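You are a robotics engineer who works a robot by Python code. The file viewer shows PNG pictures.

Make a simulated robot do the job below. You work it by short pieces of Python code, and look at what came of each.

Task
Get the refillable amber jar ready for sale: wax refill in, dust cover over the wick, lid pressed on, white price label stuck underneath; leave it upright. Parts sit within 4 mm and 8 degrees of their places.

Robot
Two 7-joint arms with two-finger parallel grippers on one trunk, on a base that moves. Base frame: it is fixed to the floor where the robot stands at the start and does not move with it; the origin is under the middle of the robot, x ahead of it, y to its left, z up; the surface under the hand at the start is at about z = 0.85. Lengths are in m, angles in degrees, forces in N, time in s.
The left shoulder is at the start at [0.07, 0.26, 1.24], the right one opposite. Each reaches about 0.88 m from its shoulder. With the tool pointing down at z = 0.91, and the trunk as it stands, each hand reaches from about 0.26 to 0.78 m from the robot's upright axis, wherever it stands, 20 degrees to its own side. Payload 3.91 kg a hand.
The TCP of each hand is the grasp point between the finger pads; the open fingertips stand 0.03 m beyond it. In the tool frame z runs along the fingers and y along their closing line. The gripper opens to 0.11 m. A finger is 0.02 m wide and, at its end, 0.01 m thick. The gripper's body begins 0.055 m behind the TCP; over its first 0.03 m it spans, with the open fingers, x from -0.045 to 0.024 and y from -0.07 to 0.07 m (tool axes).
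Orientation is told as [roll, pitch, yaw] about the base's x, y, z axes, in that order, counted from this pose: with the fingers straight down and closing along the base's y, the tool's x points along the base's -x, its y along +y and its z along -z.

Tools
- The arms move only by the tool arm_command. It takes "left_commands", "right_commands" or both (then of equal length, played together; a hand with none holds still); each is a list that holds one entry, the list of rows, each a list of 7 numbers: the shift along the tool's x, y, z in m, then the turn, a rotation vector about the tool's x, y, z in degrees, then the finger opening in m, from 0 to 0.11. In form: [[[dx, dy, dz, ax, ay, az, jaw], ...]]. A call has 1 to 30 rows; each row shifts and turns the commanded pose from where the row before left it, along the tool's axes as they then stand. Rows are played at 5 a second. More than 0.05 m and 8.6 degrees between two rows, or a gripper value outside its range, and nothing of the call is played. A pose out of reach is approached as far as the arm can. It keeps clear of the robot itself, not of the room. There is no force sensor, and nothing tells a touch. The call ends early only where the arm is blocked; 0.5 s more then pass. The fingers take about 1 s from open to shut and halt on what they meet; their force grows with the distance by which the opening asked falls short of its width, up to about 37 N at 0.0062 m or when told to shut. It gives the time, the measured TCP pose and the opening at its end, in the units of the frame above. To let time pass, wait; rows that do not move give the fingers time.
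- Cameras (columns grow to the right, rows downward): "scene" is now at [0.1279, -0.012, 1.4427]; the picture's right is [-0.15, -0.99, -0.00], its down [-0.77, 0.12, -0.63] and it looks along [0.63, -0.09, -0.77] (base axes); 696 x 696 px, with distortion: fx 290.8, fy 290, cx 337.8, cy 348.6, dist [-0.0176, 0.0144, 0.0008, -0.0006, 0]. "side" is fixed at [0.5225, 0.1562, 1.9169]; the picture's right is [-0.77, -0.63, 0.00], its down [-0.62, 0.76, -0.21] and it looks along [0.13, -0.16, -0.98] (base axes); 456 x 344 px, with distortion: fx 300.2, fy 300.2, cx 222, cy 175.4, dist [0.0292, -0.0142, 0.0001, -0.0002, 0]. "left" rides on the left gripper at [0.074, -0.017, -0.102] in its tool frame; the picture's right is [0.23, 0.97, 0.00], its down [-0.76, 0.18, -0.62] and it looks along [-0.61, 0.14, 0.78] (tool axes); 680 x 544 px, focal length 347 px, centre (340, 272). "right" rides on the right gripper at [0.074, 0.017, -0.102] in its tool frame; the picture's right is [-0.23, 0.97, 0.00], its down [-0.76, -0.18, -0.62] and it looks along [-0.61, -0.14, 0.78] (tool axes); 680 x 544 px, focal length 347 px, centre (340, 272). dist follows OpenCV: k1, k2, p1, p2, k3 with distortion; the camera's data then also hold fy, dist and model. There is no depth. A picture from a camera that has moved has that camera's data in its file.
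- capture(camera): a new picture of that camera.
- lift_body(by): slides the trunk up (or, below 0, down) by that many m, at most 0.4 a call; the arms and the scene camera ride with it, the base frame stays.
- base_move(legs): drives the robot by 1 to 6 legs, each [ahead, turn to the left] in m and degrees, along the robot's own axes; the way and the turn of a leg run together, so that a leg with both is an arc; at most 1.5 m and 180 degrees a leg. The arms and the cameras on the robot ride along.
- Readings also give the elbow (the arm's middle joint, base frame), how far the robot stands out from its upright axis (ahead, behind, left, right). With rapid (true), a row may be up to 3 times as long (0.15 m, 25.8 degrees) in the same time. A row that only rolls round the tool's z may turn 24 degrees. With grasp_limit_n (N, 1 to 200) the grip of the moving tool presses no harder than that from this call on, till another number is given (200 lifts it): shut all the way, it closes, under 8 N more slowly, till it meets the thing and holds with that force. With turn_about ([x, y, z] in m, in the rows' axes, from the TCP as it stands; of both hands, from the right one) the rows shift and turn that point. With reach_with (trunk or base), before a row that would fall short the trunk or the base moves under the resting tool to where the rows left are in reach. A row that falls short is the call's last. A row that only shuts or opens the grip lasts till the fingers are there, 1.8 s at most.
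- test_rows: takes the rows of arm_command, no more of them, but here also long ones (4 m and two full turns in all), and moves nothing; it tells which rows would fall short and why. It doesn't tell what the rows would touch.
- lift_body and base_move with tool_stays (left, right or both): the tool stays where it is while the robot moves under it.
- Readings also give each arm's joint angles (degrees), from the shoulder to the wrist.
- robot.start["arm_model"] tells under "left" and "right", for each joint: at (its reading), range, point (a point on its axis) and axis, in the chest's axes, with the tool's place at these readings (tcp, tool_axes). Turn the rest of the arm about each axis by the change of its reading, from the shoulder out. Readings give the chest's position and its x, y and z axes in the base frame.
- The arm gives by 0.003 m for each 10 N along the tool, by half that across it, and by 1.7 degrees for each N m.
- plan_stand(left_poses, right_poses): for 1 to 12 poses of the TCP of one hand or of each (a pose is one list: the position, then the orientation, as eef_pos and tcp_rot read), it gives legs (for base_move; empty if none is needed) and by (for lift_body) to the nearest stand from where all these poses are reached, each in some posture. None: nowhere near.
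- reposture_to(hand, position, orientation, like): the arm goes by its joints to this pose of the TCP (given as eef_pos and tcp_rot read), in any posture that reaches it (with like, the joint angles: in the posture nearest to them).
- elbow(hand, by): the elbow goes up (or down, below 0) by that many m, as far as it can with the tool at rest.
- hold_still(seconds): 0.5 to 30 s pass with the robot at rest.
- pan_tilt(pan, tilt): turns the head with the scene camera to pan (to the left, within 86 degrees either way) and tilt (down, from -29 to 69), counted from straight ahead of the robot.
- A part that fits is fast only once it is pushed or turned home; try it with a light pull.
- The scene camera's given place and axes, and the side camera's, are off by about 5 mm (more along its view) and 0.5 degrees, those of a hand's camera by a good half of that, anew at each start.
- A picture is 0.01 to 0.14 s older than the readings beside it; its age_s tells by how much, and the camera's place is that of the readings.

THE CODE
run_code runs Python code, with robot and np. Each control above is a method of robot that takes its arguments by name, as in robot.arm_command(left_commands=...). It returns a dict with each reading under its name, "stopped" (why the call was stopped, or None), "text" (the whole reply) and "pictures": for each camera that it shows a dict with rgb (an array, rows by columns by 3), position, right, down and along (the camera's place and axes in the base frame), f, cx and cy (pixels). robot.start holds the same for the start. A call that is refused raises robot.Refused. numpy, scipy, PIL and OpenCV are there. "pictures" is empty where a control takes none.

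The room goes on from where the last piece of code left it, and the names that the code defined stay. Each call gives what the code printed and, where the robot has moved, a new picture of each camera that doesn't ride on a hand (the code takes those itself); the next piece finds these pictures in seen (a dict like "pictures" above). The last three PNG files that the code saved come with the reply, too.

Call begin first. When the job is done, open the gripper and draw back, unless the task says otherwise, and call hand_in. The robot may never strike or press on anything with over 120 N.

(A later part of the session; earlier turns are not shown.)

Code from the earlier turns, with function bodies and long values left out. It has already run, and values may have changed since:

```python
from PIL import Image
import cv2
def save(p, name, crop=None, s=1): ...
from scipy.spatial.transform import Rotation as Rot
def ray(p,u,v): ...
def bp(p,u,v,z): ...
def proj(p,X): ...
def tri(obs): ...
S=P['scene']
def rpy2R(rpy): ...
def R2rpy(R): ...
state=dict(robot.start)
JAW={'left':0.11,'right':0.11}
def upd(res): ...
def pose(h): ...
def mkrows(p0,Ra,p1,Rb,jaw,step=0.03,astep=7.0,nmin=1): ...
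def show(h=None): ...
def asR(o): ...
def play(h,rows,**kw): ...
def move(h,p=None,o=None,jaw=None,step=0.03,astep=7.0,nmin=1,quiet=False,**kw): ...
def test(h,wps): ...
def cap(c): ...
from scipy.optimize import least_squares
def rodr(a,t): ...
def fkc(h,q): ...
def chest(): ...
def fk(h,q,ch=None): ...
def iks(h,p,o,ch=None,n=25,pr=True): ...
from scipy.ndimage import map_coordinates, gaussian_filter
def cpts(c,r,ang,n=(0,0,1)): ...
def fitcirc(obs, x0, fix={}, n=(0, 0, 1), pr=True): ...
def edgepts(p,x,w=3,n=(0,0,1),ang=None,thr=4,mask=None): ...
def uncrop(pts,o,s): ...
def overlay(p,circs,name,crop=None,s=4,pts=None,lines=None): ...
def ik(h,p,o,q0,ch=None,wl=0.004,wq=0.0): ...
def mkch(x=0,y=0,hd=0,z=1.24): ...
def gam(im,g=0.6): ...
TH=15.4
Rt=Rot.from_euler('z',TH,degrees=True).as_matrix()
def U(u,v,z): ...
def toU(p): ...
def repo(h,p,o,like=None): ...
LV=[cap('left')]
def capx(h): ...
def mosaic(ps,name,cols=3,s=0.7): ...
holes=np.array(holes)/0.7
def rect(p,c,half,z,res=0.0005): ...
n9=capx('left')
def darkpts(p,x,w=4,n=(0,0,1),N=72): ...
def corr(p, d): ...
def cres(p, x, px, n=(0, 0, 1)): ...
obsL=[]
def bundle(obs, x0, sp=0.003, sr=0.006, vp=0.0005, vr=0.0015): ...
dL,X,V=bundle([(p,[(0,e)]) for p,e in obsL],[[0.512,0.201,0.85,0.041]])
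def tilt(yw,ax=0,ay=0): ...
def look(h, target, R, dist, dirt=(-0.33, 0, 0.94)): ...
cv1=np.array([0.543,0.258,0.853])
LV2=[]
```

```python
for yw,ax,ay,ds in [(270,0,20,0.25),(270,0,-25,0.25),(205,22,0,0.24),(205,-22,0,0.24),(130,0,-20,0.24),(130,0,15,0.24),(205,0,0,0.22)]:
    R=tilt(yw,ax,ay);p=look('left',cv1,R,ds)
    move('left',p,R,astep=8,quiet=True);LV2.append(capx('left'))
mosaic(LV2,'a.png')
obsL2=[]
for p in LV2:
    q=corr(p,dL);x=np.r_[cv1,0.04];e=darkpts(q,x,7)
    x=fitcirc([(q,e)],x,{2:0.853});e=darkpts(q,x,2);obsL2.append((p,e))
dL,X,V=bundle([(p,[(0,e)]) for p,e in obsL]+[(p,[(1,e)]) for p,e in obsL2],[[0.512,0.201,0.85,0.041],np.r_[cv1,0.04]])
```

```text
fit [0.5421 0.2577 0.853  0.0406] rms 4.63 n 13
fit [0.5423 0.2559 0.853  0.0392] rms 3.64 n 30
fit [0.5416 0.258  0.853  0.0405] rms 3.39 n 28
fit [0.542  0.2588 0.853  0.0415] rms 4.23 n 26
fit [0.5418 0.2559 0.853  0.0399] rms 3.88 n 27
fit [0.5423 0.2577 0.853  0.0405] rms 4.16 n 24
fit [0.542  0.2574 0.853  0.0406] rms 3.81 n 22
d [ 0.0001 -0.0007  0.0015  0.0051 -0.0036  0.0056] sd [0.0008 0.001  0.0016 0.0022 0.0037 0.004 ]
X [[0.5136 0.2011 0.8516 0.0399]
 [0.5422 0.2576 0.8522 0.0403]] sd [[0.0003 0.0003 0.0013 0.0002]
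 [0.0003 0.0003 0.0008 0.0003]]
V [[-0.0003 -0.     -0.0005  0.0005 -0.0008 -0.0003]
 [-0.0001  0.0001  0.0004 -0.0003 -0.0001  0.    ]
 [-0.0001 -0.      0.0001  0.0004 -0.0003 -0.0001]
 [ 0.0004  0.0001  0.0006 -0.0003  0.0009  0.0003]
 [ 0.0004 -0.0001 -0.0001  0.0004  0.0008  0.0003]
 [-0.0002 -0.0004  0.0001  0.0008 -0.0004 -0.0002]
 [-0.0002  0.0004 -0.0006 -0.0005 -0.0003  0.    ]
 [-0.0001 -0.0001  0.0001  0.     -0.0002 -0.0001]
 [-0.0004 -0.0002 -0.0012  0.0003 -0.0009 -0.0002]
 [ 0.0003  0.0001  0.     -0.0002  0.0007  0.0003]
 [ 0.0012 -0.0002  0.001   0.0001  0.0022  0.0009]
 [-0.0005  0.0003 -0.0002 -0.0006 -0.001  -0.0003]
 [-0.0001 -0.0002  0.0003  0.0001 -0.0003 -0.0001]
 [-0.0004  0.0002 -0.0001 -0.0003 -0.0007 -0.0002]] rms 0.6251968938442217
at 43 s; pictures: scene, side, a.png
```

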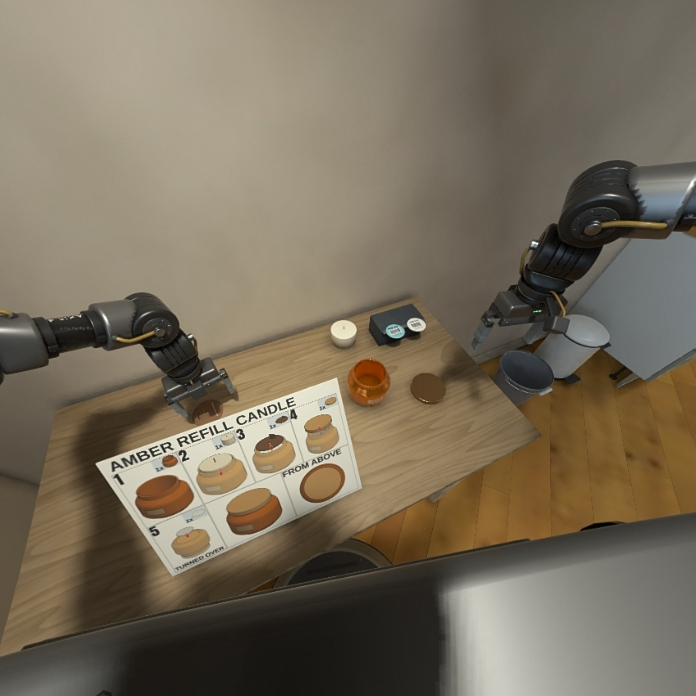

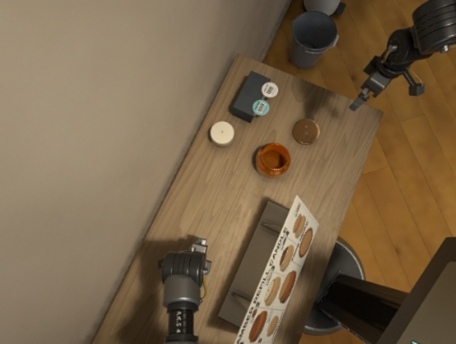

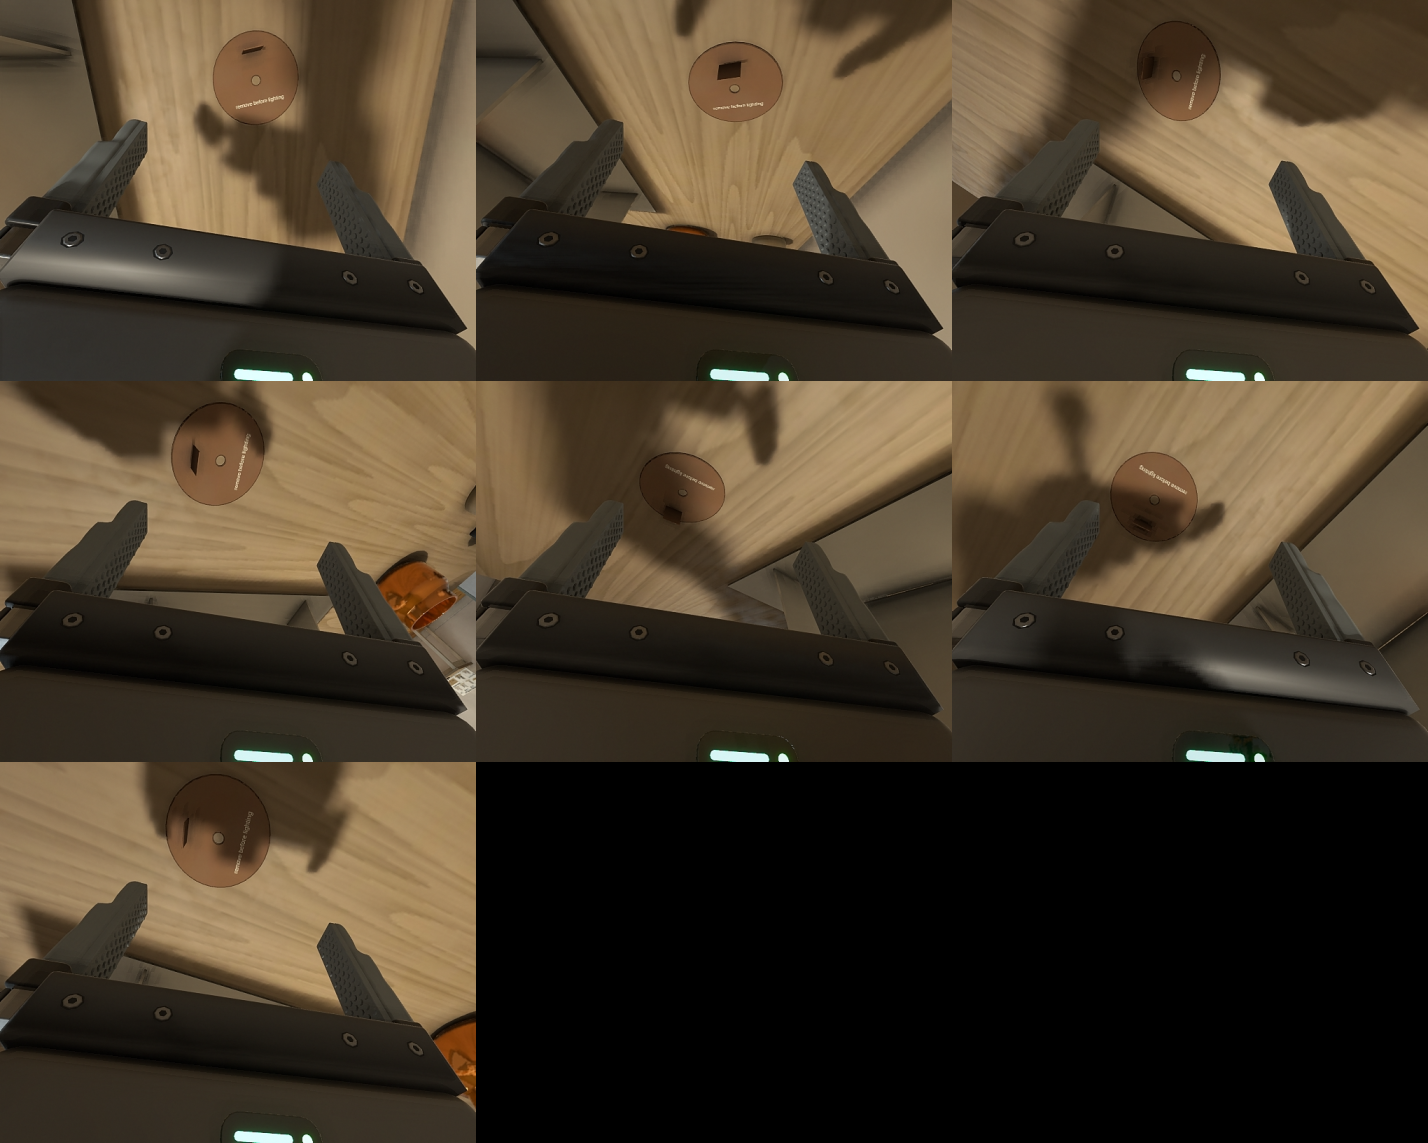

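```python
holes2=np.array([(256,80),(734-476,88),(1176-952,75),(220,460-381),(683-476,492-381),(1154-952,500-381),(218,838-762)])/0.7
obsL2=[]
for p,hh in zip(LV2,holes2):
    q=corr(p,dL);c=bp(q,*hh,0.852);x=np.r_[c,0.04];e=darkpts(q,x,4)
    x=fitcirc([(q,e)],x,{2:0.852});e=darkpts(q,x,2);obsL2.append((p,e))
dL,X,V=bundle([(p,[(0,e)]) for p,e in obsL]+[(p,[(1,e)]) for p,e in obsL2],[[0.512,0.201,0.85,0.041],x])
cov=X[1];LV2c=[corr(p,dL+v) for p,v in zip(LV2,V[7:])]
mosaic([rect(p,cov,0.05,cov[2],0.00025) for p in LV2c],'a.png',4,0.9)
```

```text
fit [0.5566 0.2863 0.852  0.0399] rms 0.21 n 72
fit [0.5572 0.2871 0.852  0.04  ] rms 0.13 n 72
fit [0.5564 0.2858 0.852  0.0398] rms 0.17 n 72
fit [0.5554 0.2869 0.852  0.0398] rms 0.15 n 72
fit [0.5562 0.2861 0.852  0.0399] rms 0.11 n 66
fit [0.556  0.2872 0.852  0.04  ] rms 0.19 n 72
fit [0.557  0.2856 0.852  0.04  ] rms 0.16 n 72
d [-0.0008 -0.0017  0.0024  0.0053  0.0006  0.0018] sd [0.0006 0.0008 0.0015 0.0016 0.0031 0.003 ]
X [[0.5136 0.2011 0.8496 0.04  ]
 [0.5563 0.2867 0.8509 0.0399]] sd [[0.0003 0.0002 0.0012 0.0002]
 [0.0003 0.0003 0.0007 0.0003]]
V [[-0.0002  0.0001 -0.0005  0.0002 -0.0006 -0.0003]
 [ 0.      0.0001  0.0005 -0.0005  0.0001  0.0001]
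 [-0.0001 -0.0001  0.0001  0.0005 -0.0004 -0.0001]
 [ 0.0005  0.0001  0.0006 -0.0005  0.0011  0.0004]
 [ 0.0004 -0.0002 -0.0001  0.0005  0.001   0.0003]
 [-0.     -0.0003  0.0001  0.0006 -0.     -0.    ]
 [-0.0001  0.0003 -0.0007 -0.0004 -0.0002  0.    ]
 [ 0.      0.0001  0.     -0.0004  0.0001  0.    ]
 [-0.0003 -0.0001  0.0002  0.0001 -0.0007 -0.0003]
 [ 0.     -0.     -0.0003  0.0002  0.      0.0001]
 [ 0.0004 -0.0002 -0.0004  0.0007  0.0007  0.0004]
 [-0.0001  0.0001 -0.0002 -0.0005 -0.0003 -0.0001]
 [ 0.0001 -0.0002  0.0005  0.      0.0004  0.0001]
 [-0.0007  0.      0.0002 -0.0002 -0.0011 -0.0005]] rms 0.3255359295938882
at 43 s; pictures: a.png
```

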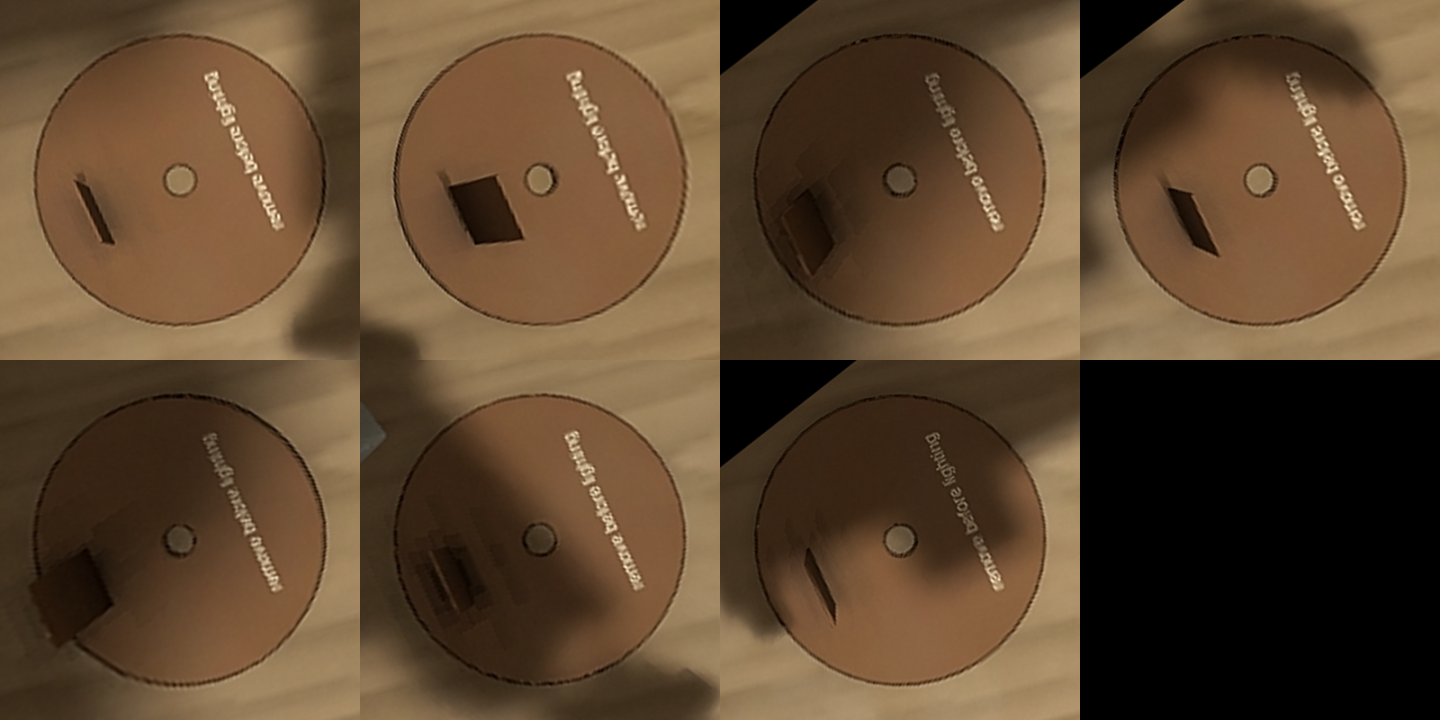

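```python
def r2w(c,px,py,z,sc=0.1/360,h=180): return np.array([c[0]-(py+0.5-h)*sc,c[1]-(px+0.5-h)*sc,z])
def ob(i,px,py): return (LV2c[i],*proj(LV2c[i],r2w(cov,px,py,cov[2]))[0])
a,e=tri([ob(1,136,175),ob(4,30,590-360),ob(3,112,191)]);print(a,a-cov[:3],e)
b,e=tri([ob(1,164,238),ob(4,57,648-360),ob(3,139,256)]);print(b,b-cov[:3],e)
a0=r2w(cov,89,186,cov[2]);b0=r2w(cov,116,243,cov[2]);print(a0,b0)
tab=(a+b)/2;d=tab-cov[:3];print(np.degrees(np.arctan2(d[1],d[0])),np.hypot(*d[:2]), np.degrees(np.arctan2(*(b-a)[1::-1])))
# fingertip check
q=corr(LV2[-1],dL);t,R=LV2[-1]['tcp']
L=[[t+R@np.array(v) for v in [(0.01,s*0.055,-0.03),(0.01,s*0.055,0.03),(-0.01,s*0.055,0.03),(-0.01,s*0.055,-0.03)]] for s in(1,-1)]
q['rgb']=np.array(gam(Image.fromarray(q['rgb'])))
overlay(q,[cov],'a.png',(100,0,600,350),2.5,lines=L)
```

```text
[0.554  0.3119 0.8686] [-0.0022  0.0252  0.0177] [np.float64(0.0002683803568260576), np.float64(0.0009876105119069325), np.float64(0.0007217474023358093)]
[0.5384 0.3052 0.8685] [-0.0179  0.0184  0.0176] [np.float64(0.00024212435123441983), np.float64(9.467059081392671e-05), np.float64(0.00026520022498071694)]
[0.5545 0.3119 0.8509] [0.5386 0.3044 0.8509]
114.79406116796206 0.02400125886798722 -156.68563393001466
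at 43 s; pictures: a.png
```

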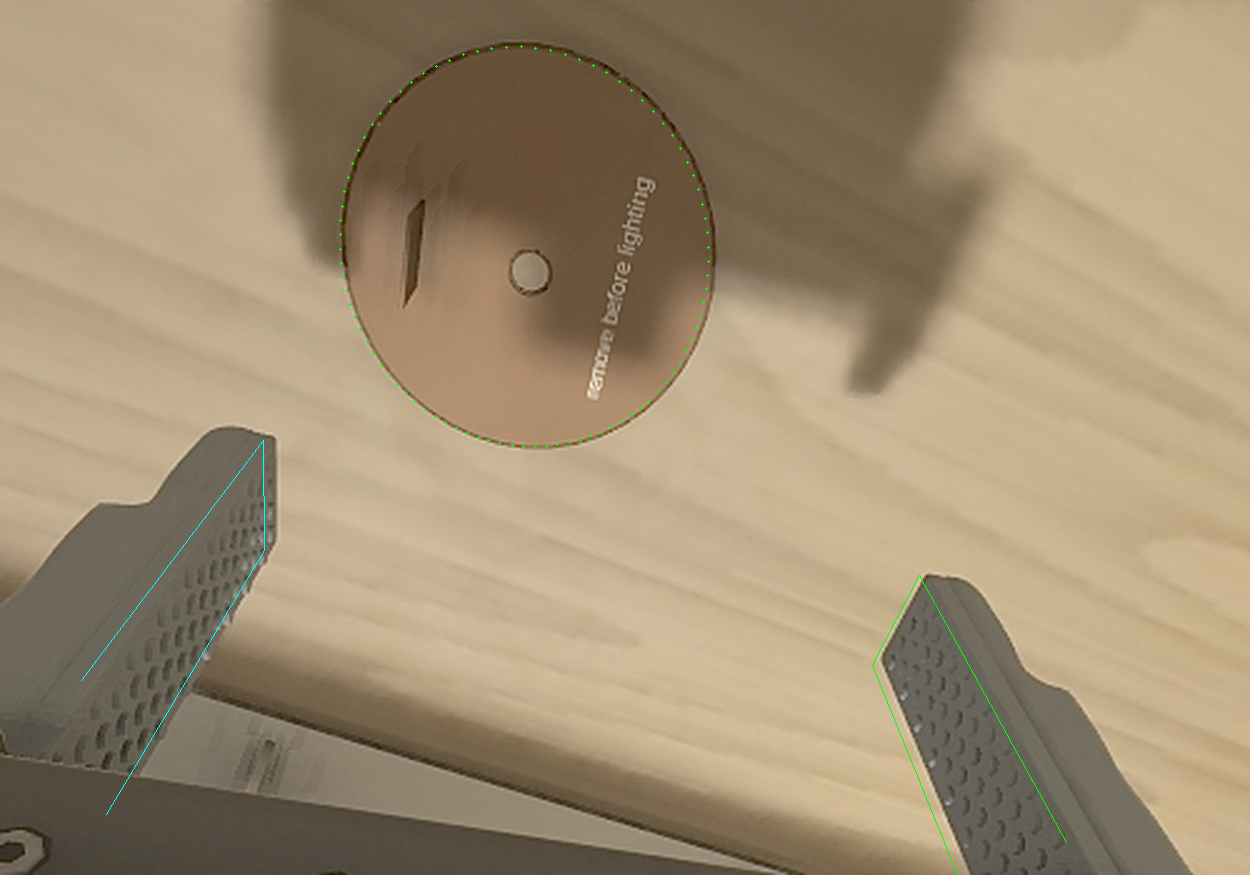

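```python
def rel(p):
    t,R=p['tcp'];M=np.stack([p['right'],p['down'],p['along']],1);return R.T@(p['position']-t),R.T@M
def meanrel(ps):
    rs=[rel(p) for p in ps];T=np.array([a for a,b in rs]);Rm=Rot.from_matrix([b for a,b in rs]);m=Rm.mean()
    print(T.mean(0),T.std(0),np.degrees((m.inv()*Rm).as_rotvec()).std(0));return T.mean(0),m.as_matrix()
REL={};REL['left']=meanrel(LV+LV2)
DC={'left':dL}
def toolcam(p):
    T,M=REL[p['hand']];q=dict(p);q['position']=T;q['right'],q['down'],q['along']=M.T;return corr(q,DC[p['hand']])
def camtcp(p):
    # TCP pose implied by camera data
    T,M=REL[p['hand']];Mw=np.stack([p['right'],p['down'],p['along']],1);R=Mw@M.T;return p['position']-R@T,R
def fing(w): return [[np.array(v) for v in [(0.01,s*w/2,-0.03),(0.01,s*w/2,0.03),(-0.01,s*w/2,0.03),(-0.01,s*w/2,-0.03)]] for s in(1,-1)]
q=toolcam(LV2[-1]);q['rgb']=np.array(gam(Image.fromarray(q['rgb'])))
overlay(q,[],'a.png',(130,140,560,330),3,lines=fing(0.11))
for p in LV2: print(camtcp(p)[0]-p['tcp'][0], R2rpy(camtcp(p)[1]),R2rpy(p['tcp'][1]))
```

```text
[ 0.0733 -0.0175 -0.1023] [0.0007 0.0009 0.0009] [0.0632 0.0906 0.0822]
[ 0.0005  0.0006 -0.0021] [ -0.3184  19.8604 -90.0562] [ -0.2  19.8 -90. ]
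[0.0013 0.0004 0.0004] [  0.2171 -24.9683 -90.4265] [  0.2 -24.9 -90.4]
[ 0.0003 -0.0005 -0.    ] [ -22.1251    0.0039 -154.6287] [ -22.1    0.  -154.7]
[-0.0007 -0.0003 -0.0006] [  22.2765    0.0725 -155.0641] [  22.3    0.2 -155.2]
[ 0.0006 -0.0003 -0.0008] [  0.3479 -20.2956 129.9934] [  0.3 -20.2 129.9]
[ 0.001   0.0009 -0.0008] [ -0.0847  14.9145 130.1795] [  0.   14.9 130.1]
[ 0.0017 -0.0011 -0.0007] [   0.2235    0.1437 -154.895 ] [   0.2    0.2 -154.7]
at 43 s; pictures: a.png
```

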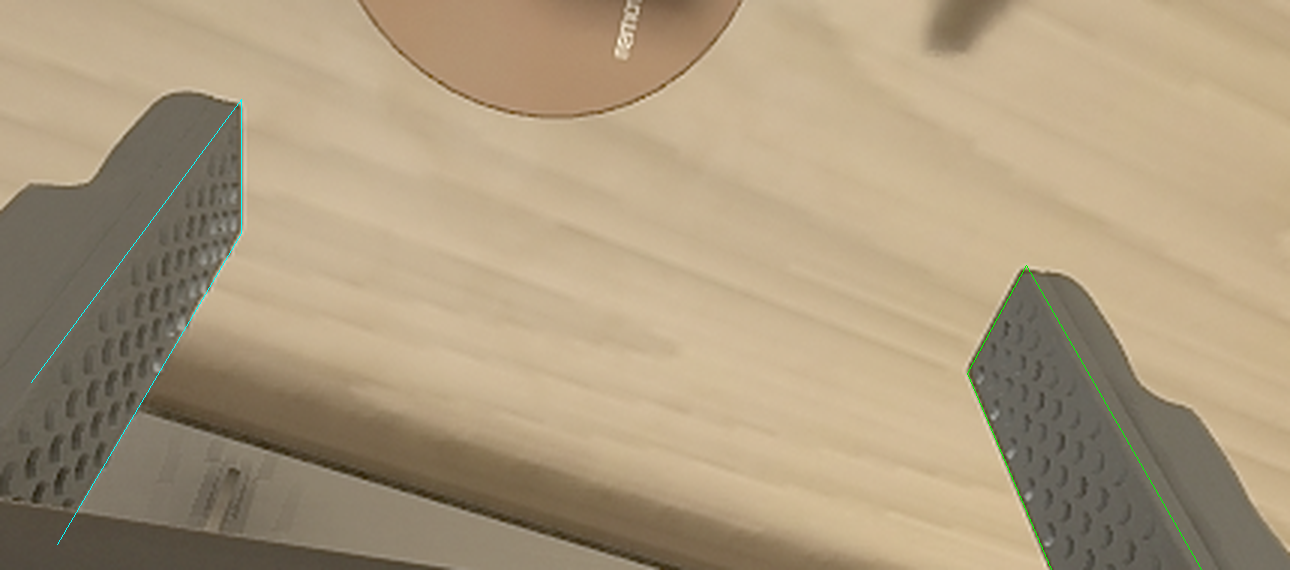

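```python
def bpl(p,u,v,n,d):
    o,r=ray(p,u,v);n=np.array(n,float);return o+r*(d-o@n)/(r@n)
q=toolcam(LV2[-1])
for px in uncrop([(241,103),(185,91),(160,98),(90,183),(30,185),(0,212),(1026,267),(1065,275),(1143,385),(1193,410),(1289,550)],(130,140),3): print(bpl(q,*px,[1,0,0],0.01))
tabc=np.array([tab[0],tab[1],0.851])
move('left',tabc+[0,0,0.075],[0,0,204.8],jaw=0.03)
p=capx('left');qq=corr(p,dL)
overlay(qq,[cov],'a.png',(150,0,550,350),3,lines=[[a0,a,b,b0]])
```

```text
[ 0.01   -0.0547  0.0289]
[ 0.01   -0.0617  0.029 ]
[ 0.01   -0.0636  0.0256]
[ 0.01   -0.063   0.0028]
[ 0.01   -0.068   0.0001]
[ 0.01   -0.0683 -0.0059]
[0.01   0.0549 0.0295]
[0.01   0.061  0.0296]
[0.01   0.0625 0.004 ]
[0.01   0.0678 0.0005]
[ 0.01   0.068 -0.023]
left [0.5475 0.3079 0.9268] [0.0, -0.3, -155.5] w 0.0304 q [78.0, 32.9, -111.2, 77.7, -61.0, -3.9, -20.0] elb [0.3943, 0.4449, 1.3085]
at 44 s; pictures: scene, side, a.png
```

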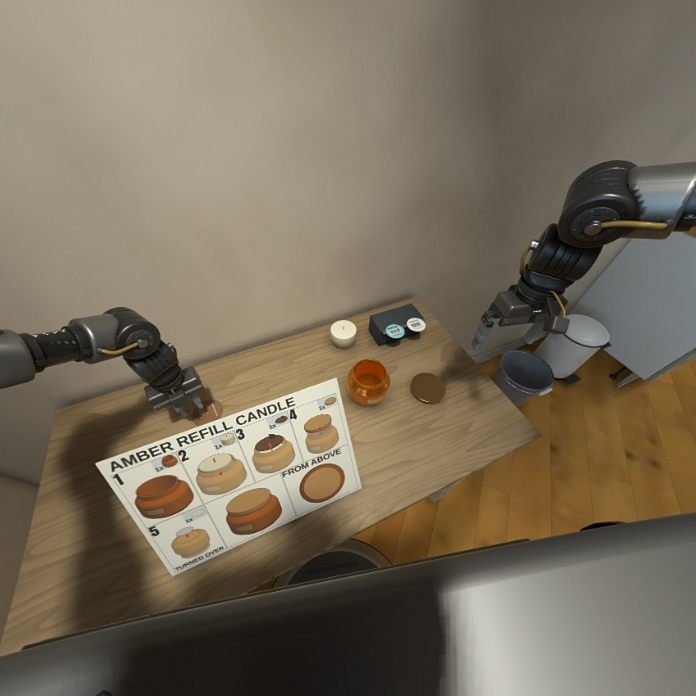

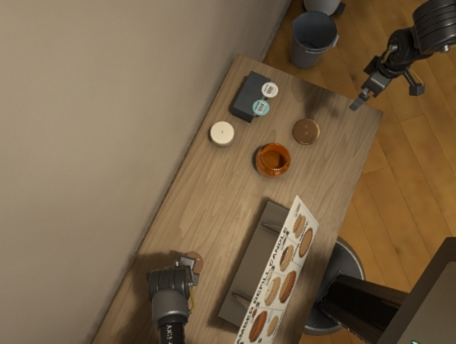

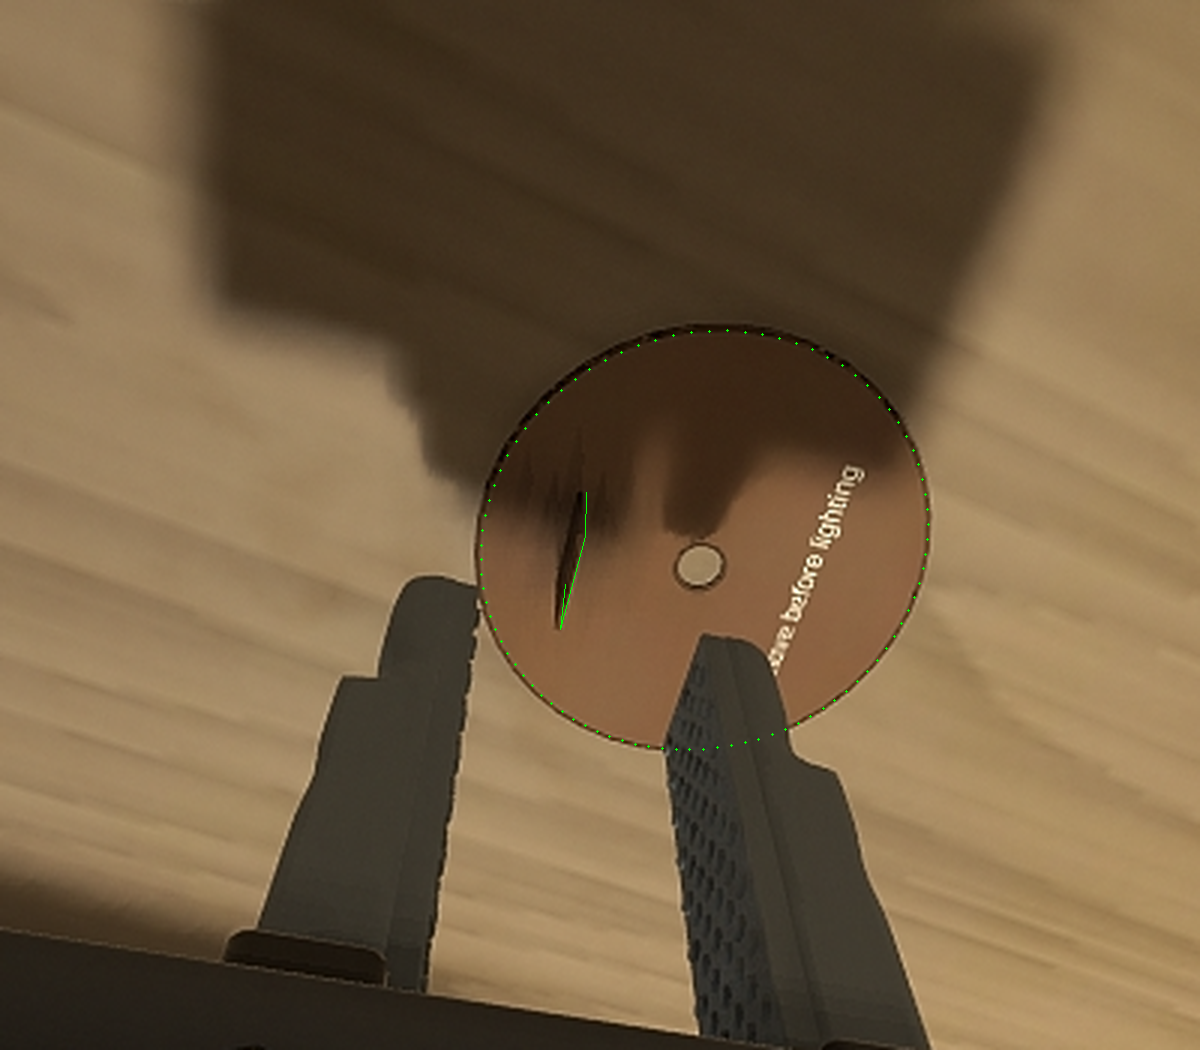

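```python
def shift(h,d,rv=(0,0,0),jaw=None,step=0.02,quiet=False,**kw):
    # relative move in tool axes
    if jaw is not None: JAW[h]=jaw
    rows=mkrows(np.zeros(3),np.eye(3),np.array(d,float),Rot.from_rotvec(rv,degrees=True).as_matrix(),JAW[h],step,7)
    res=play(h,rows,**kw)
    if not quiet: show(h)
    return res
def grip(h,w,n=1,**kw):
    JAW[h]=w;res=play(h,[[0,0,0,0,0,0,float(w)]]*n,**kw);show(h);return res
def goto(h,pic,p,o,**kw):
    # relative move from the camera-implied pose
    t,R=camtcp(pic);rv=Rot.from_matrix(R.T@asR(o)).as_rotvec(degrees=True)
    return shift(h,R.T@(np.array(p)-t),rv,**kw)
goto('left',p,tabc+[0,0,0.036],[0,0,204.8],step=0.012)
p=capx('left');print(camtcp(p)[0]-tabc)
overlay(corr(p,dL),[cov],'a.png',(150,50,550,350),3,lines=[[a0,a,b,b0]])
```

```text
left [0.5462 0.3105 0.886 ] [0.2, 0.0, -155.0] w 0.0304 q [73.5, 31.2, -111.8, 72.2, -56.8, -4.6, -22.6] elb [0.3923, 0.4311, 1.2821]
[0.0003 0.0019 0.0351]
at 45 s; pictures: scene, side, a.png
```

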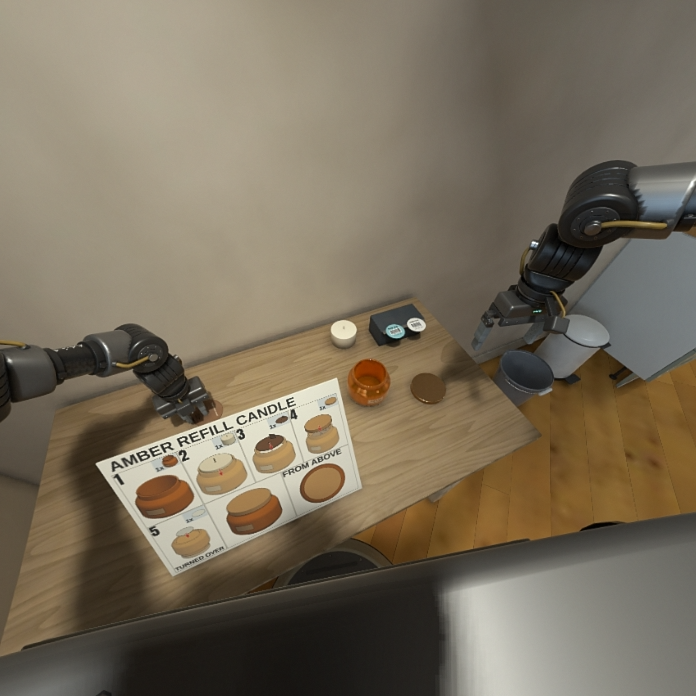

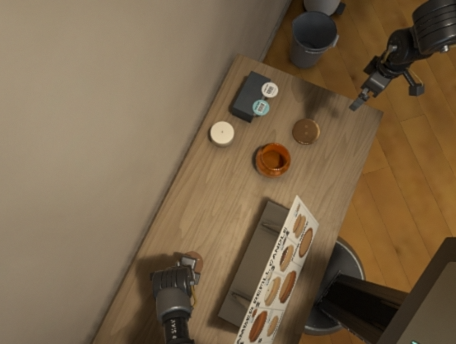

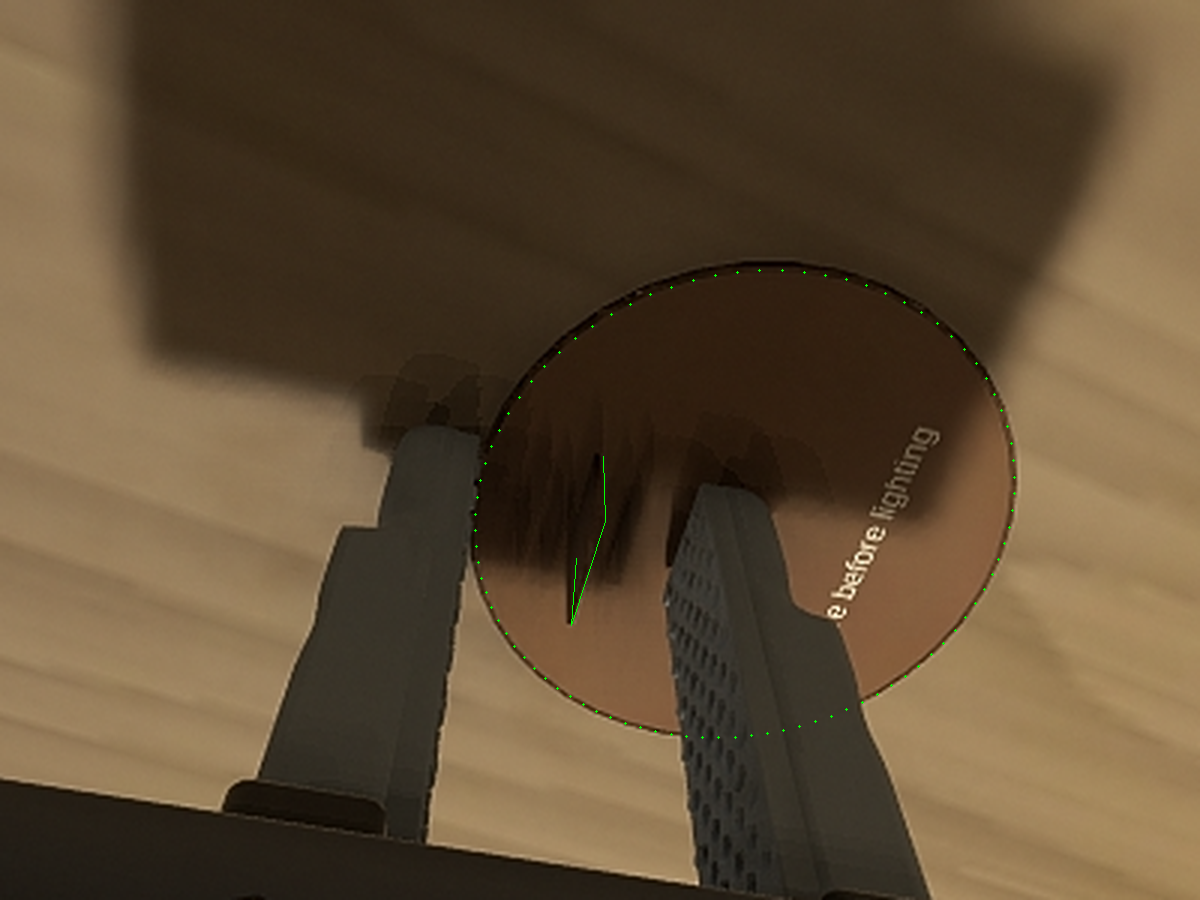

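```python
goto('left',p,tabc+[0,0,0.036],[0,0,204.8])
grip('left',0.010)
grip('left',0.0,grasp_limit_n=20)
shift('left',[0,0,-0.04],step=0.01)
p=capx('left');qt=toolcam(p)
x=np.array([0,0.024,0.036,0.04]);e=darkpts(qt,x,5);x=fitcirc([(qt,e)],x,{3:0.04})
qt['rgb']=np.array(gam(Image.fromarray(qt['rgb'])))
overlay(qt,[x],'a.png',(200,50,550,350),3,pts=e)
```

```text
left [0.5444 0.3087 0.8858] [-0.3, 0.3, -155.4] w 0.0304 q [73.7, 30.9, -111.9, 72.6, -57.2, -5.1, -22.4] elb [0.393, 0.4308, 1.2806]
left [0.5446 0.3087 0.8857] [-0.3, 0.3, -155.4] w 0.0103 q [73.7, 30.8, -112.0, 72.5, -57.2, -5.1, -22.4] elb [0.3899, 0.4281, 1.2849]
left [0.5448 0.3092 0.8869] [-0.3, 0.3, -155.4] w 0.0003 q [73.8, 30.8, -111.9, 72.5, -57.3, -5.1, -22.4] elb [0.3908, 0.4299, 1.2815]
left [0.5447 0.3085 0.9264] [-0.3, 0.3, -155.4] w 0.0003 q [78.1, 33.1, -111.7, 78.8, -60.7, -4.9, -19.0] elb [0.3921, 0.4385, 1.3124]
fit [0.0001 0.0239 0.0373 0.04  ] rms 1.21 n 59
at 48 s; pictures: scene, side, a.png
```

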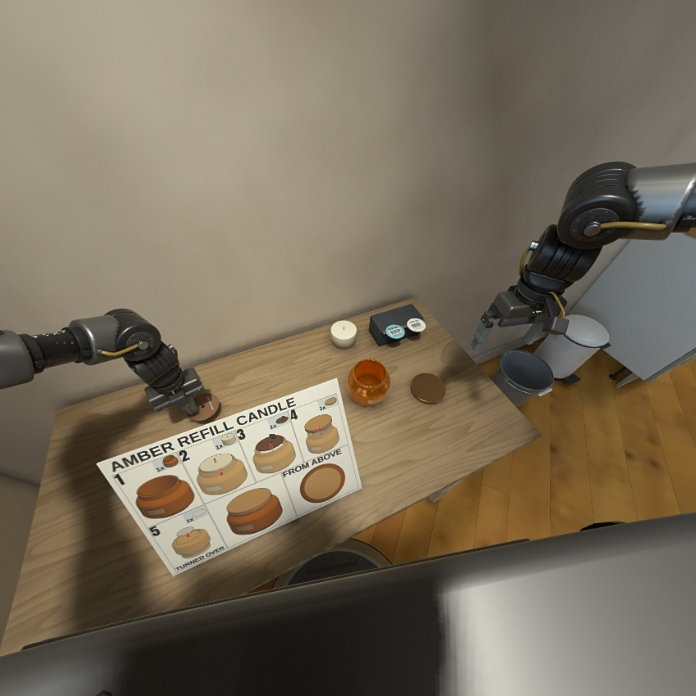

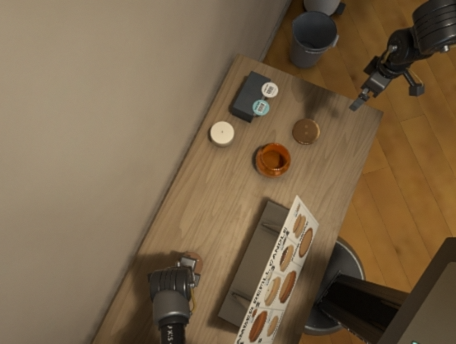

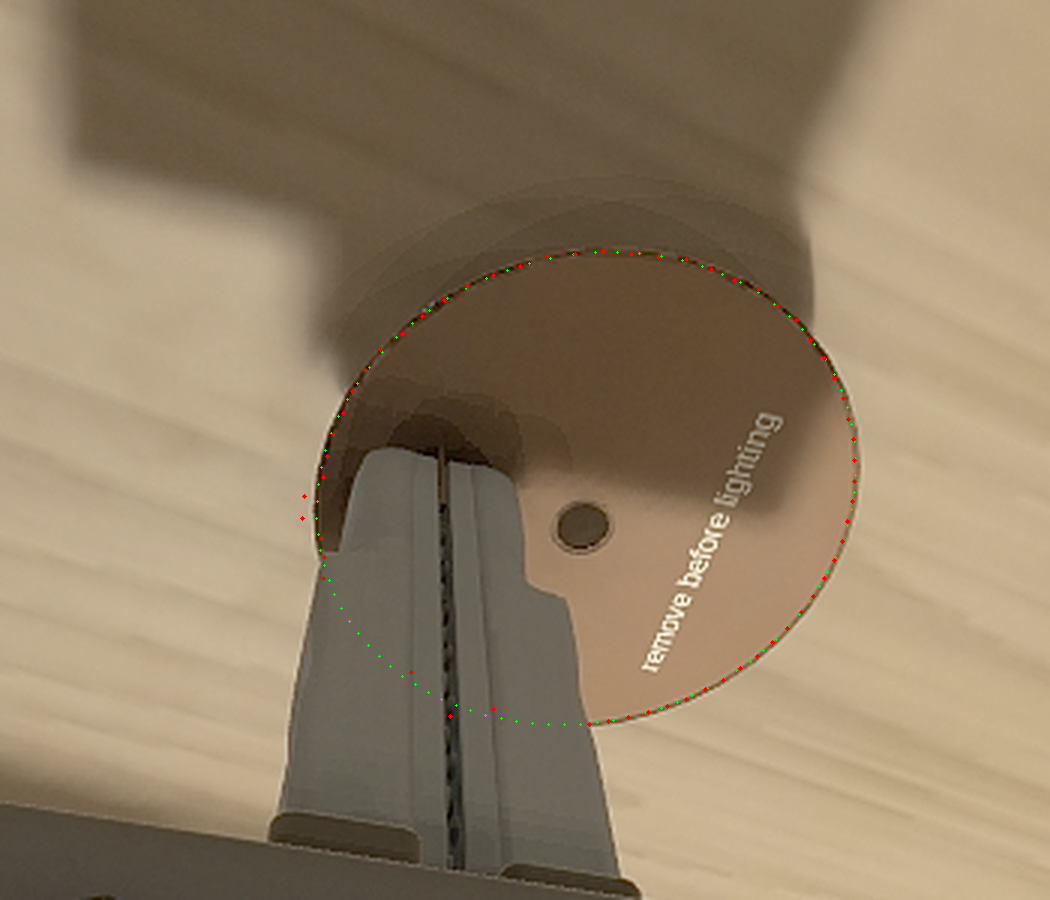

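```python
covT=x.copy()
move('left',[0.54,0.30,1.25],None)
move('left',[0.45,0.22,1.27],[0,0,160])
print(toU(bp(S,437,490,0)),toU(bp(S,446,494,0)))
upd(robot.pan_tilt(pan=-45,tilt=62))
s2=cap('scene');save(gam(Image.fromarray(s2['rgb'])).__array__(),'a.png',s=1.6)
print(state['stands out'])
```

```text
left [0.5407 0.298  1.2527] [-0.3, 0.4, -155.6] w 0.0003 q [122.8, 33.9, -121.2, 98.5, -74.9, 24.4, -5.2] elb [0.3551, 0.4491, 1.5556]
left [0.4497 0.2182 1.269 ] [0.3, -0.4, 160.2] w 0.0003 q [128.3, 31.1, -115.7, 120.8, -69.4, 25.9, -22.9] elb [0.3434, 0.4335, 1.589]
[ 0.2429 -0.5994  0.    ] [ 0.2121 -0.6268  0.    ]
Traceback (most recent call last):
  File "code24", line 7, in <module>
    s2=cap('scene');save(gam(Image.fromarray(s2['rgb'])).__array__(),'a.png',s=1.6)
                         ^^^^^^^^^^^^^^^^^^^^^^^^^^^^^^^^^^^^^^^^^
AttributeError: 'Image' object has no attribute '__array__'
at 54 s; pictures: scene, side
```

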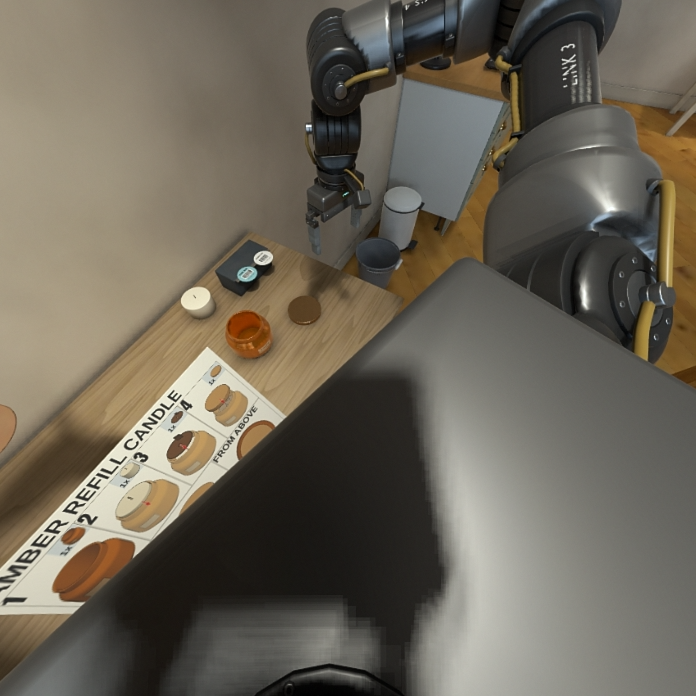

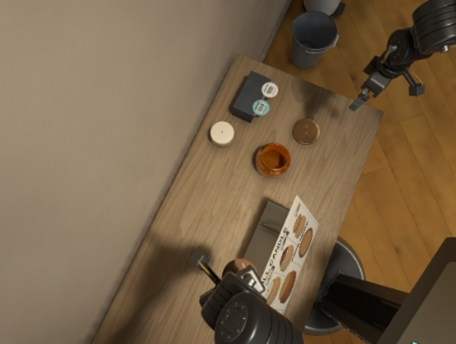

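```python
def seg(a,b,n=8): return a+np.linspace(0,1,n)[:,None]*(b-a)
def spheres(h,q,ch=None,w=0.11):
    p,R,pts=fk(h,q,ch);out=[]
    for a,b,r in [(pts[1],pts[3],0.07),(pts[3],pts[4],0.055),(pts[4],pts[5],0.052),(pts[5],p-R[:,2]*0.12,0.048)]:
        out+=[np.r_[c,r] for c in seg(a,b,7)]
    for y in np.linspace(-0.05,0.05,5):
        out.append(np.r_[p+R@[-0.008,y,-0.085],0.036])
    out.append(np.r_[p+R@[0.08,-0.017 if h=='left' else 0.017,-0.115],0.027])
    return np.array(out)
def dboard(P_):
    Q=P_@Rt;a=np.array([0.258,0.853]);b=np.array([0.406,1.118]);uz=Q[:,[0,2]]
    t=np.clip((uz-a)@(b-a)/((b-a)@(b-a)),0,1);d=np.linalg.norm(uz-a-t[:,None]*(b-a),axis=1)
    dv=np.maximum(0,np.maximum(-0.178-Q[:,1],Q[:,1]-0.38));return np.hypot(d,dv)
def dbox(P_,lo,hi):
    Q=P_@Rt;return np.linalg.norm(np.maximum(0,np.maximum(np.array(lo)-Q,Q-np.array(hi))),axis=1)
def clear(h,q,ch=None):
    s=spheres(h,q,ch);P_,r=s[:,:3],s[:,3]
    return dict(board=(dboard(P_)-r).min().round(3),wall=(0.79-(P_@Rt)[:,0]-r).min().round(3),table=(dbox(P_,[0.174,-0.65,0.8],[0.78,0.8,0.85])-r).min().round(3))
def stand(u,v,hd,z): p=U(u,v,z);return mkch(p[0],p[1],TH+hd,z)
def best(h,p,o,ch,seed):
    b=None
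    for j7 in (-120,0,120):
        s=list(seed);s[6]=j7;r=ik(h,p,o,s,ch)
        if b is None or (r[1]>0.002,-r[2])<(b[1]>0.002,-b[2]): b=r
    return b
sd=[80,20,-112,80,-62,-3,0]
for st in [(0,-0.3,0,1.39),(0,-0.33,10,1.39),(0.0,-0.33,20,1.39),(0,-0.33,0,1.33),(0,-0.33,10,1.33),(0,-0.33,-10,1.39),(0.02,-0.25,10,1.35)]:
    ch=stand(*st);print(st)
    for nm,h,p,o in [('wax','right',[0.774,-0.128,0.94],[0,0,-30]),('waxup','right',[0.76,-0.128,1.06],[0,0,-30]),('jar','right',[0.563,-0.17,0.95],[0,0,-30]),('lid','right',[0.539,-0.345,0.885],[0,0,-30]),('lab','right',[0.733,-0.36,0.95],[0,0,15]),('jarL','left',[0.583,-0.156,0.95],[0,0,125])]:
        q,e,m=best(h,p,o,ch,sd);print('  ',nm,q.round(),round(e,3),round(m),{k:float(v) for k,v in clear(h,q,ch).items()})
```

```text
(0, -0.3, 0, 1.39)
   wax [ 63. -18.  -9.  11.  -0. -71.  65.] 0.034 5 {'board': 0.207, 'wall': 0.031, 'table': 0.147}
   waxup [ 68. -17.  -7.  21. -16. -90.  80.] 0.0 6 {'board': 0.24, 'wall': 0.014, 'table': 0.259}
   jar [  84.   -4. -120.   77.  -60.   -0. -142.] 0.0 19 {'board': 0.068, 'wall': 0.215, 'table': 0.149}
   lid [  75.   21. -121.   99.  -55.  -19. -149.] 0.0 23 {'board': 0.205, 'wall': 0.283, 'table': 0.084}
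   lab [  83.   18. -118.   61.  -60.    8.  138.] 0.0 24 {'board': 0.345, 'wall': 0.127, 'table': 0.149}
   jarL [  82.   -7. -118.   67.  -62.    3.  -83.] 0.0 16 {'board': 0.116, 'wall': 0.189, 'table': 0.149}
(0, -0.33, 10, 1.39)
   wax [ 62. -11.  -6.  12.  -0. -74.  68.] 0.005 10 {'board': 0.216, 'wall': 0.005, 'table': 0.14}
   waxup [ 66.  -7.   0.  25. -60. -94. 122.] 0.0 16 {'board': 0.24, 'wall': 0.014, 'table': 0.259}
   jar [  84.    5. -120.   86.  -59.   -4. -133.] 0.0 25 {'board': 0.068, 'wall': 0.215, 'table': 0.149}
   lid [  73.   29. -119.  106.  -57.  -24. -141.] 0.0 27 {'board': 0.205, 'wall': 0.259, 'table': 0.084}
   lab [  82.   32. -115.   76.  -60.    0.  146.] 0.0 24 {'board': 0.345, 'wall': 0.124, 'table': 0.149}
   jarL [  79.  -17. -115.   53.  -66.    4.  -97.] 0.0 6 {'board': 0.103, 'wall': 0.189, 'table': 0.149}
(0.0, -0.33, 20, 1.39)
   wax [ 52.   4.  -2.  34. -48. -85. 112.] 0.0 27 {'board': 0.231, 'wall': 0.001, 'table': 0.139}
   waxup [  97.   12. -130.   58.  -59.   25. -154.] 0.0 17 {'board': 0.24, 'wall': 0.014, 'table': 0.259}
   jar [  85.   18. -120.   98.  -59.   -9. -126.] 0.0 25 {'board': 0.068, 'wall': 0.191, 'table': 0.149}
   lid [  69.   42. -117.  114.  -57.  -30. -138.] 0.0 27 {'board': 0.205, 'wall': 0.228, 'table': 0.084}
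   lab [  81.   49. -112.   88.  -60.   -5.  149.] 0.0 23 {'board': 0.345, 'wall': 0.118, 'table': 0.149}
   jarL [  64.  -23.  -77.   37.  -79.  -32. -127.] 0.027 0 {'board': 0.056, 'wall': 0.207, 'table': 0.149}
(0, -0.33, 0, 1.33)
   wax [ 67. -21.  -8.  11.  -0. -77.  68.] 0.026 2 {'board': 0.209, 'wall': 0.024, 'table': 0.143}
   waxup [  96.  -21. -147.   27.  -54.   52. -159.] 0.027 0 {'board': 0.221, 'wall': 0.037, 'table': 0.257}
   jar [  91.   -7. -119.   80.  -62.    6. -136.] 0.0 16 {'board': 0.068, 'wall': 0.215, 'table': 0.149}
   lid [  84.   17. -122.  106.  -59.  -15. -138.] 0.0 25 {'board': 0.205, 'wall': 0.285, 'table': 0.084}
   lab [  90.   17. -120.   69.  -62.   11.  145.] 0.0 22 {'board': 0.345, 'wall': 0.127, 'table': 0.149}
   jarL [  92.   -2. -120.   81.  -61.    6.  -76.] 0.0 21 {'board': 0.117, 'wall': 0.189, 'table': 0.149}
(0, -0.33, 10, 1.33)
   wax [ 61.  -8.  -6.  27. -27. -87.  92.] 0.0 15 {'board': 0.221, 'wall': 0.001, 'table': 0.139}
   waxup [  99.   -8. -141.   37.  -59.   46. -160.] 0.0 6 {'board': 0.24, 'wall': 0.014, 'table': 0.259}
   jar [  93.    5. -121.   93.  -59.    1. -127.] 0.0 25 {'board': 0.068, 'wall': 0.215, 'table': 0.149}
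   lid [  82.   29. -121.  115.  -60.  -21. -132.] 0.0 24 {'board': 0.205, 'wall': 0.246, 'table': 0.084}
   lab [  91.   34. -118.   83.  -63.    4.  151.] 0.0 21 {'board': 0.345, 'wall': 0.127, 'table': 0.149}
   jarL [  88.  -15. -116.   64.  -66.   10.  -89.] 0.0 8 {'board': 0.1, 'wall': 0.189, 'table': 0.149}
(0, -0.33, -10, 1.39)
   wax [ 59. -23. -20.  18. -21. -70.  86.] 0.087 0 {'board': 0.204, 'wall': 0.073, 'table': 0.152}
   waxup [ 69. -23. -14.  18. -40. -79. 102.] 0.065 0 {'board': 0.218, 'wall': 0.058, 'table': 0.255}
   jar [  79.  -21. -117.   54.  -65.    5. -155.] 0.0 2 {'board': 0.068, 'wall': 0.215, 'table': 0.149}
   lid [  77.    4. -123.   87.  -55.  -11. -151.] 0.0 21 {'board': 0.205, 'wall': 0.285, 'table': 0.084}
   lab [ 55.  -5. -14.  31. -65. -80.  68.] 0.0 18 {'board': 0.345, 'wall': 0.127, 'table': 0.149}
   jarL [  85.   11. -120.   87.  -59.   -4.  -74.] 0.0 25 {'board': 0.121, 'wall': 0.189, 'table': 0.149}
(0.02, -0.25, 10, 1.35)
   wax [ 58.   2.  -4.  30. -66. -85. 122.] 0.0 18 {'board': 0.21, 'wall': 0.001, 'table': 0.139}
   waxup [ 102.    8. -132.   61.  -58.   29. -158.] 0.0 14 {'board': 0.24, 'wall': 0.014, 'table': 0.259}
   jar [  91.   17. -122.  105.  -59.   -7. -128.] 0.0 25 {'board': 0.068, 'wall': 0.207, 'table': 0.149}
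   lid [  76.   43. -120.  118.  -59.  -26. -145.] 0.0 25 {'board': 0.205, 'wall': 0.267, 'table': 0.084}
   lab [  89.   44. -118.   87.  -61.    1.  143.] 0.0 23 {'board': 0.345, 'wall': 0.125, 'table': 0.149}
   jarL [  32.  -23.  -49.   70.   31. -109.  122.] 0.02 0 {'board': -0.015, 'wall': 0.202, 'table': 0.149}
at 54 s; pictures: none, as the robot has not moved
```

```python
move('right',[0.45,-0.38,1.22],[0,0,-30])
def drive(legs,**kw):
    res=upd(robot.base_move(legs=[[float(a),float(b)] for a,b in legs],**kw))
    x,y,hd=state['robot x, y, heading'];print('stopped',res['stopped'],'base',toU([x,y,0]),hd-TH,'chest z',state['chest position'][2]);return res
upd(robot.pan_tilt(pan=-15,tilt=52))
drive([[0,TH-90+0.2]])
```

```text
right [ 0.4525 -0.3891  1.2055] [0.0, -0.2, -24.1] w 0.1099 q [117.5, 55.8, -112.8, 116.6, -83.4, 13.4, 172.6] elb [0.2863, -0.5554, 1.4893]
stopped None base [0.0011 0.0022 0.    ] -89.4 chest z 1.3922
at 61 s; pictures: scene, side
```

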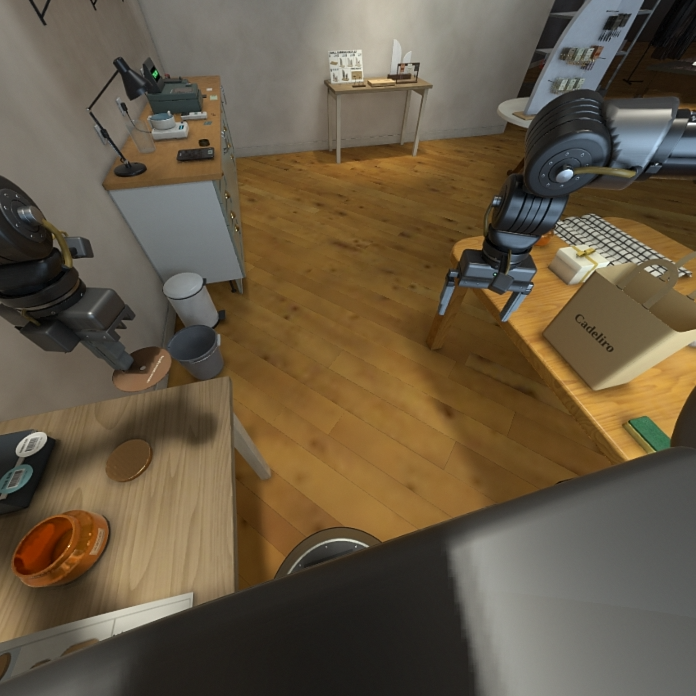

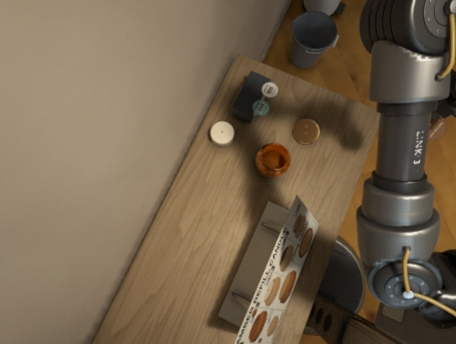

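```python
s3=seen['scene']
for z in (0.7,0.8,0.9): print(z,toU(bp(s3,615,455,z)),toU(bp(s3,470,285,z)))
print('leg2 foot',toU(bp(s3,435,348,0)),'leg foot',toU(bp(s3,268,477,0)),'corner',toU(bp(s3,230,377,0.85)),'edge',toU(bp(s3,235,590,0.85)),'base front',toU(bp(s3,335,528,0.25)))
print('hand',toU(state['right_eef_pos']),toU(state['left_eef_pos']),state['stands out'])
```

```text
0.7 [-0.9046 -0.193   0.7   ] [-0.8903 -1.0138  0.7   ]
0.8 [-0.8052 -0.1854  0.8   ] [-0.7925 -0.9141  0.8   ]
0.9 [-0.7057 -0.1778  0.9   ] [-0.6946 -0.8145  0.9   ]
leg2 foot [-0.9847 -1.1643  0.    ] leg foot [ 0.232  -0.5991  0.    ] corner [ 0.1795 -0.6604  0.85  ] edge [ 0.1835 -0.1513  0.85  ] base front [-0.0437 -0.2668  0.25  ]
hand [-0.3819 -0.4581  1.2054] [ 0.2254 -0.4478  1.2664] [0.55, 0.284, 0.509, 0.632]
at 61 s; pictures: none, as the robot has not moved
```

```python
drive([[0.30,0]])
drive([[0,111]])
upd(robot.pan_tilt(pan=-20,tilt=50))
show()
```

```text
stopped None base [ 0.0063 -0.3015  0.    ] -89.4 chest z 1.3902
stopped None base [-0.0012 -0.3026  0.    ] 20.800000000000004 chest z 1.3905
left [0.3174 0.1539 1.2682] [0.1, 0.0, -163.5] w 0.0003 q [128.0, 31.3, -115.5, 121.2, -69.3, 25.1, -22.5] elb [0.1078, 0.2624, 1.588]
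right [ 0.6804 -0.3334  1.2047] [-0.2, -0.3, 12.2] w 0.1099 q [117.2, 55.7, -112.6, 116.5, -83.7, 13.3, 172.6] elb [0.6426, -0.5665, 1.488]
at 70 s; pictures: scene, side
```

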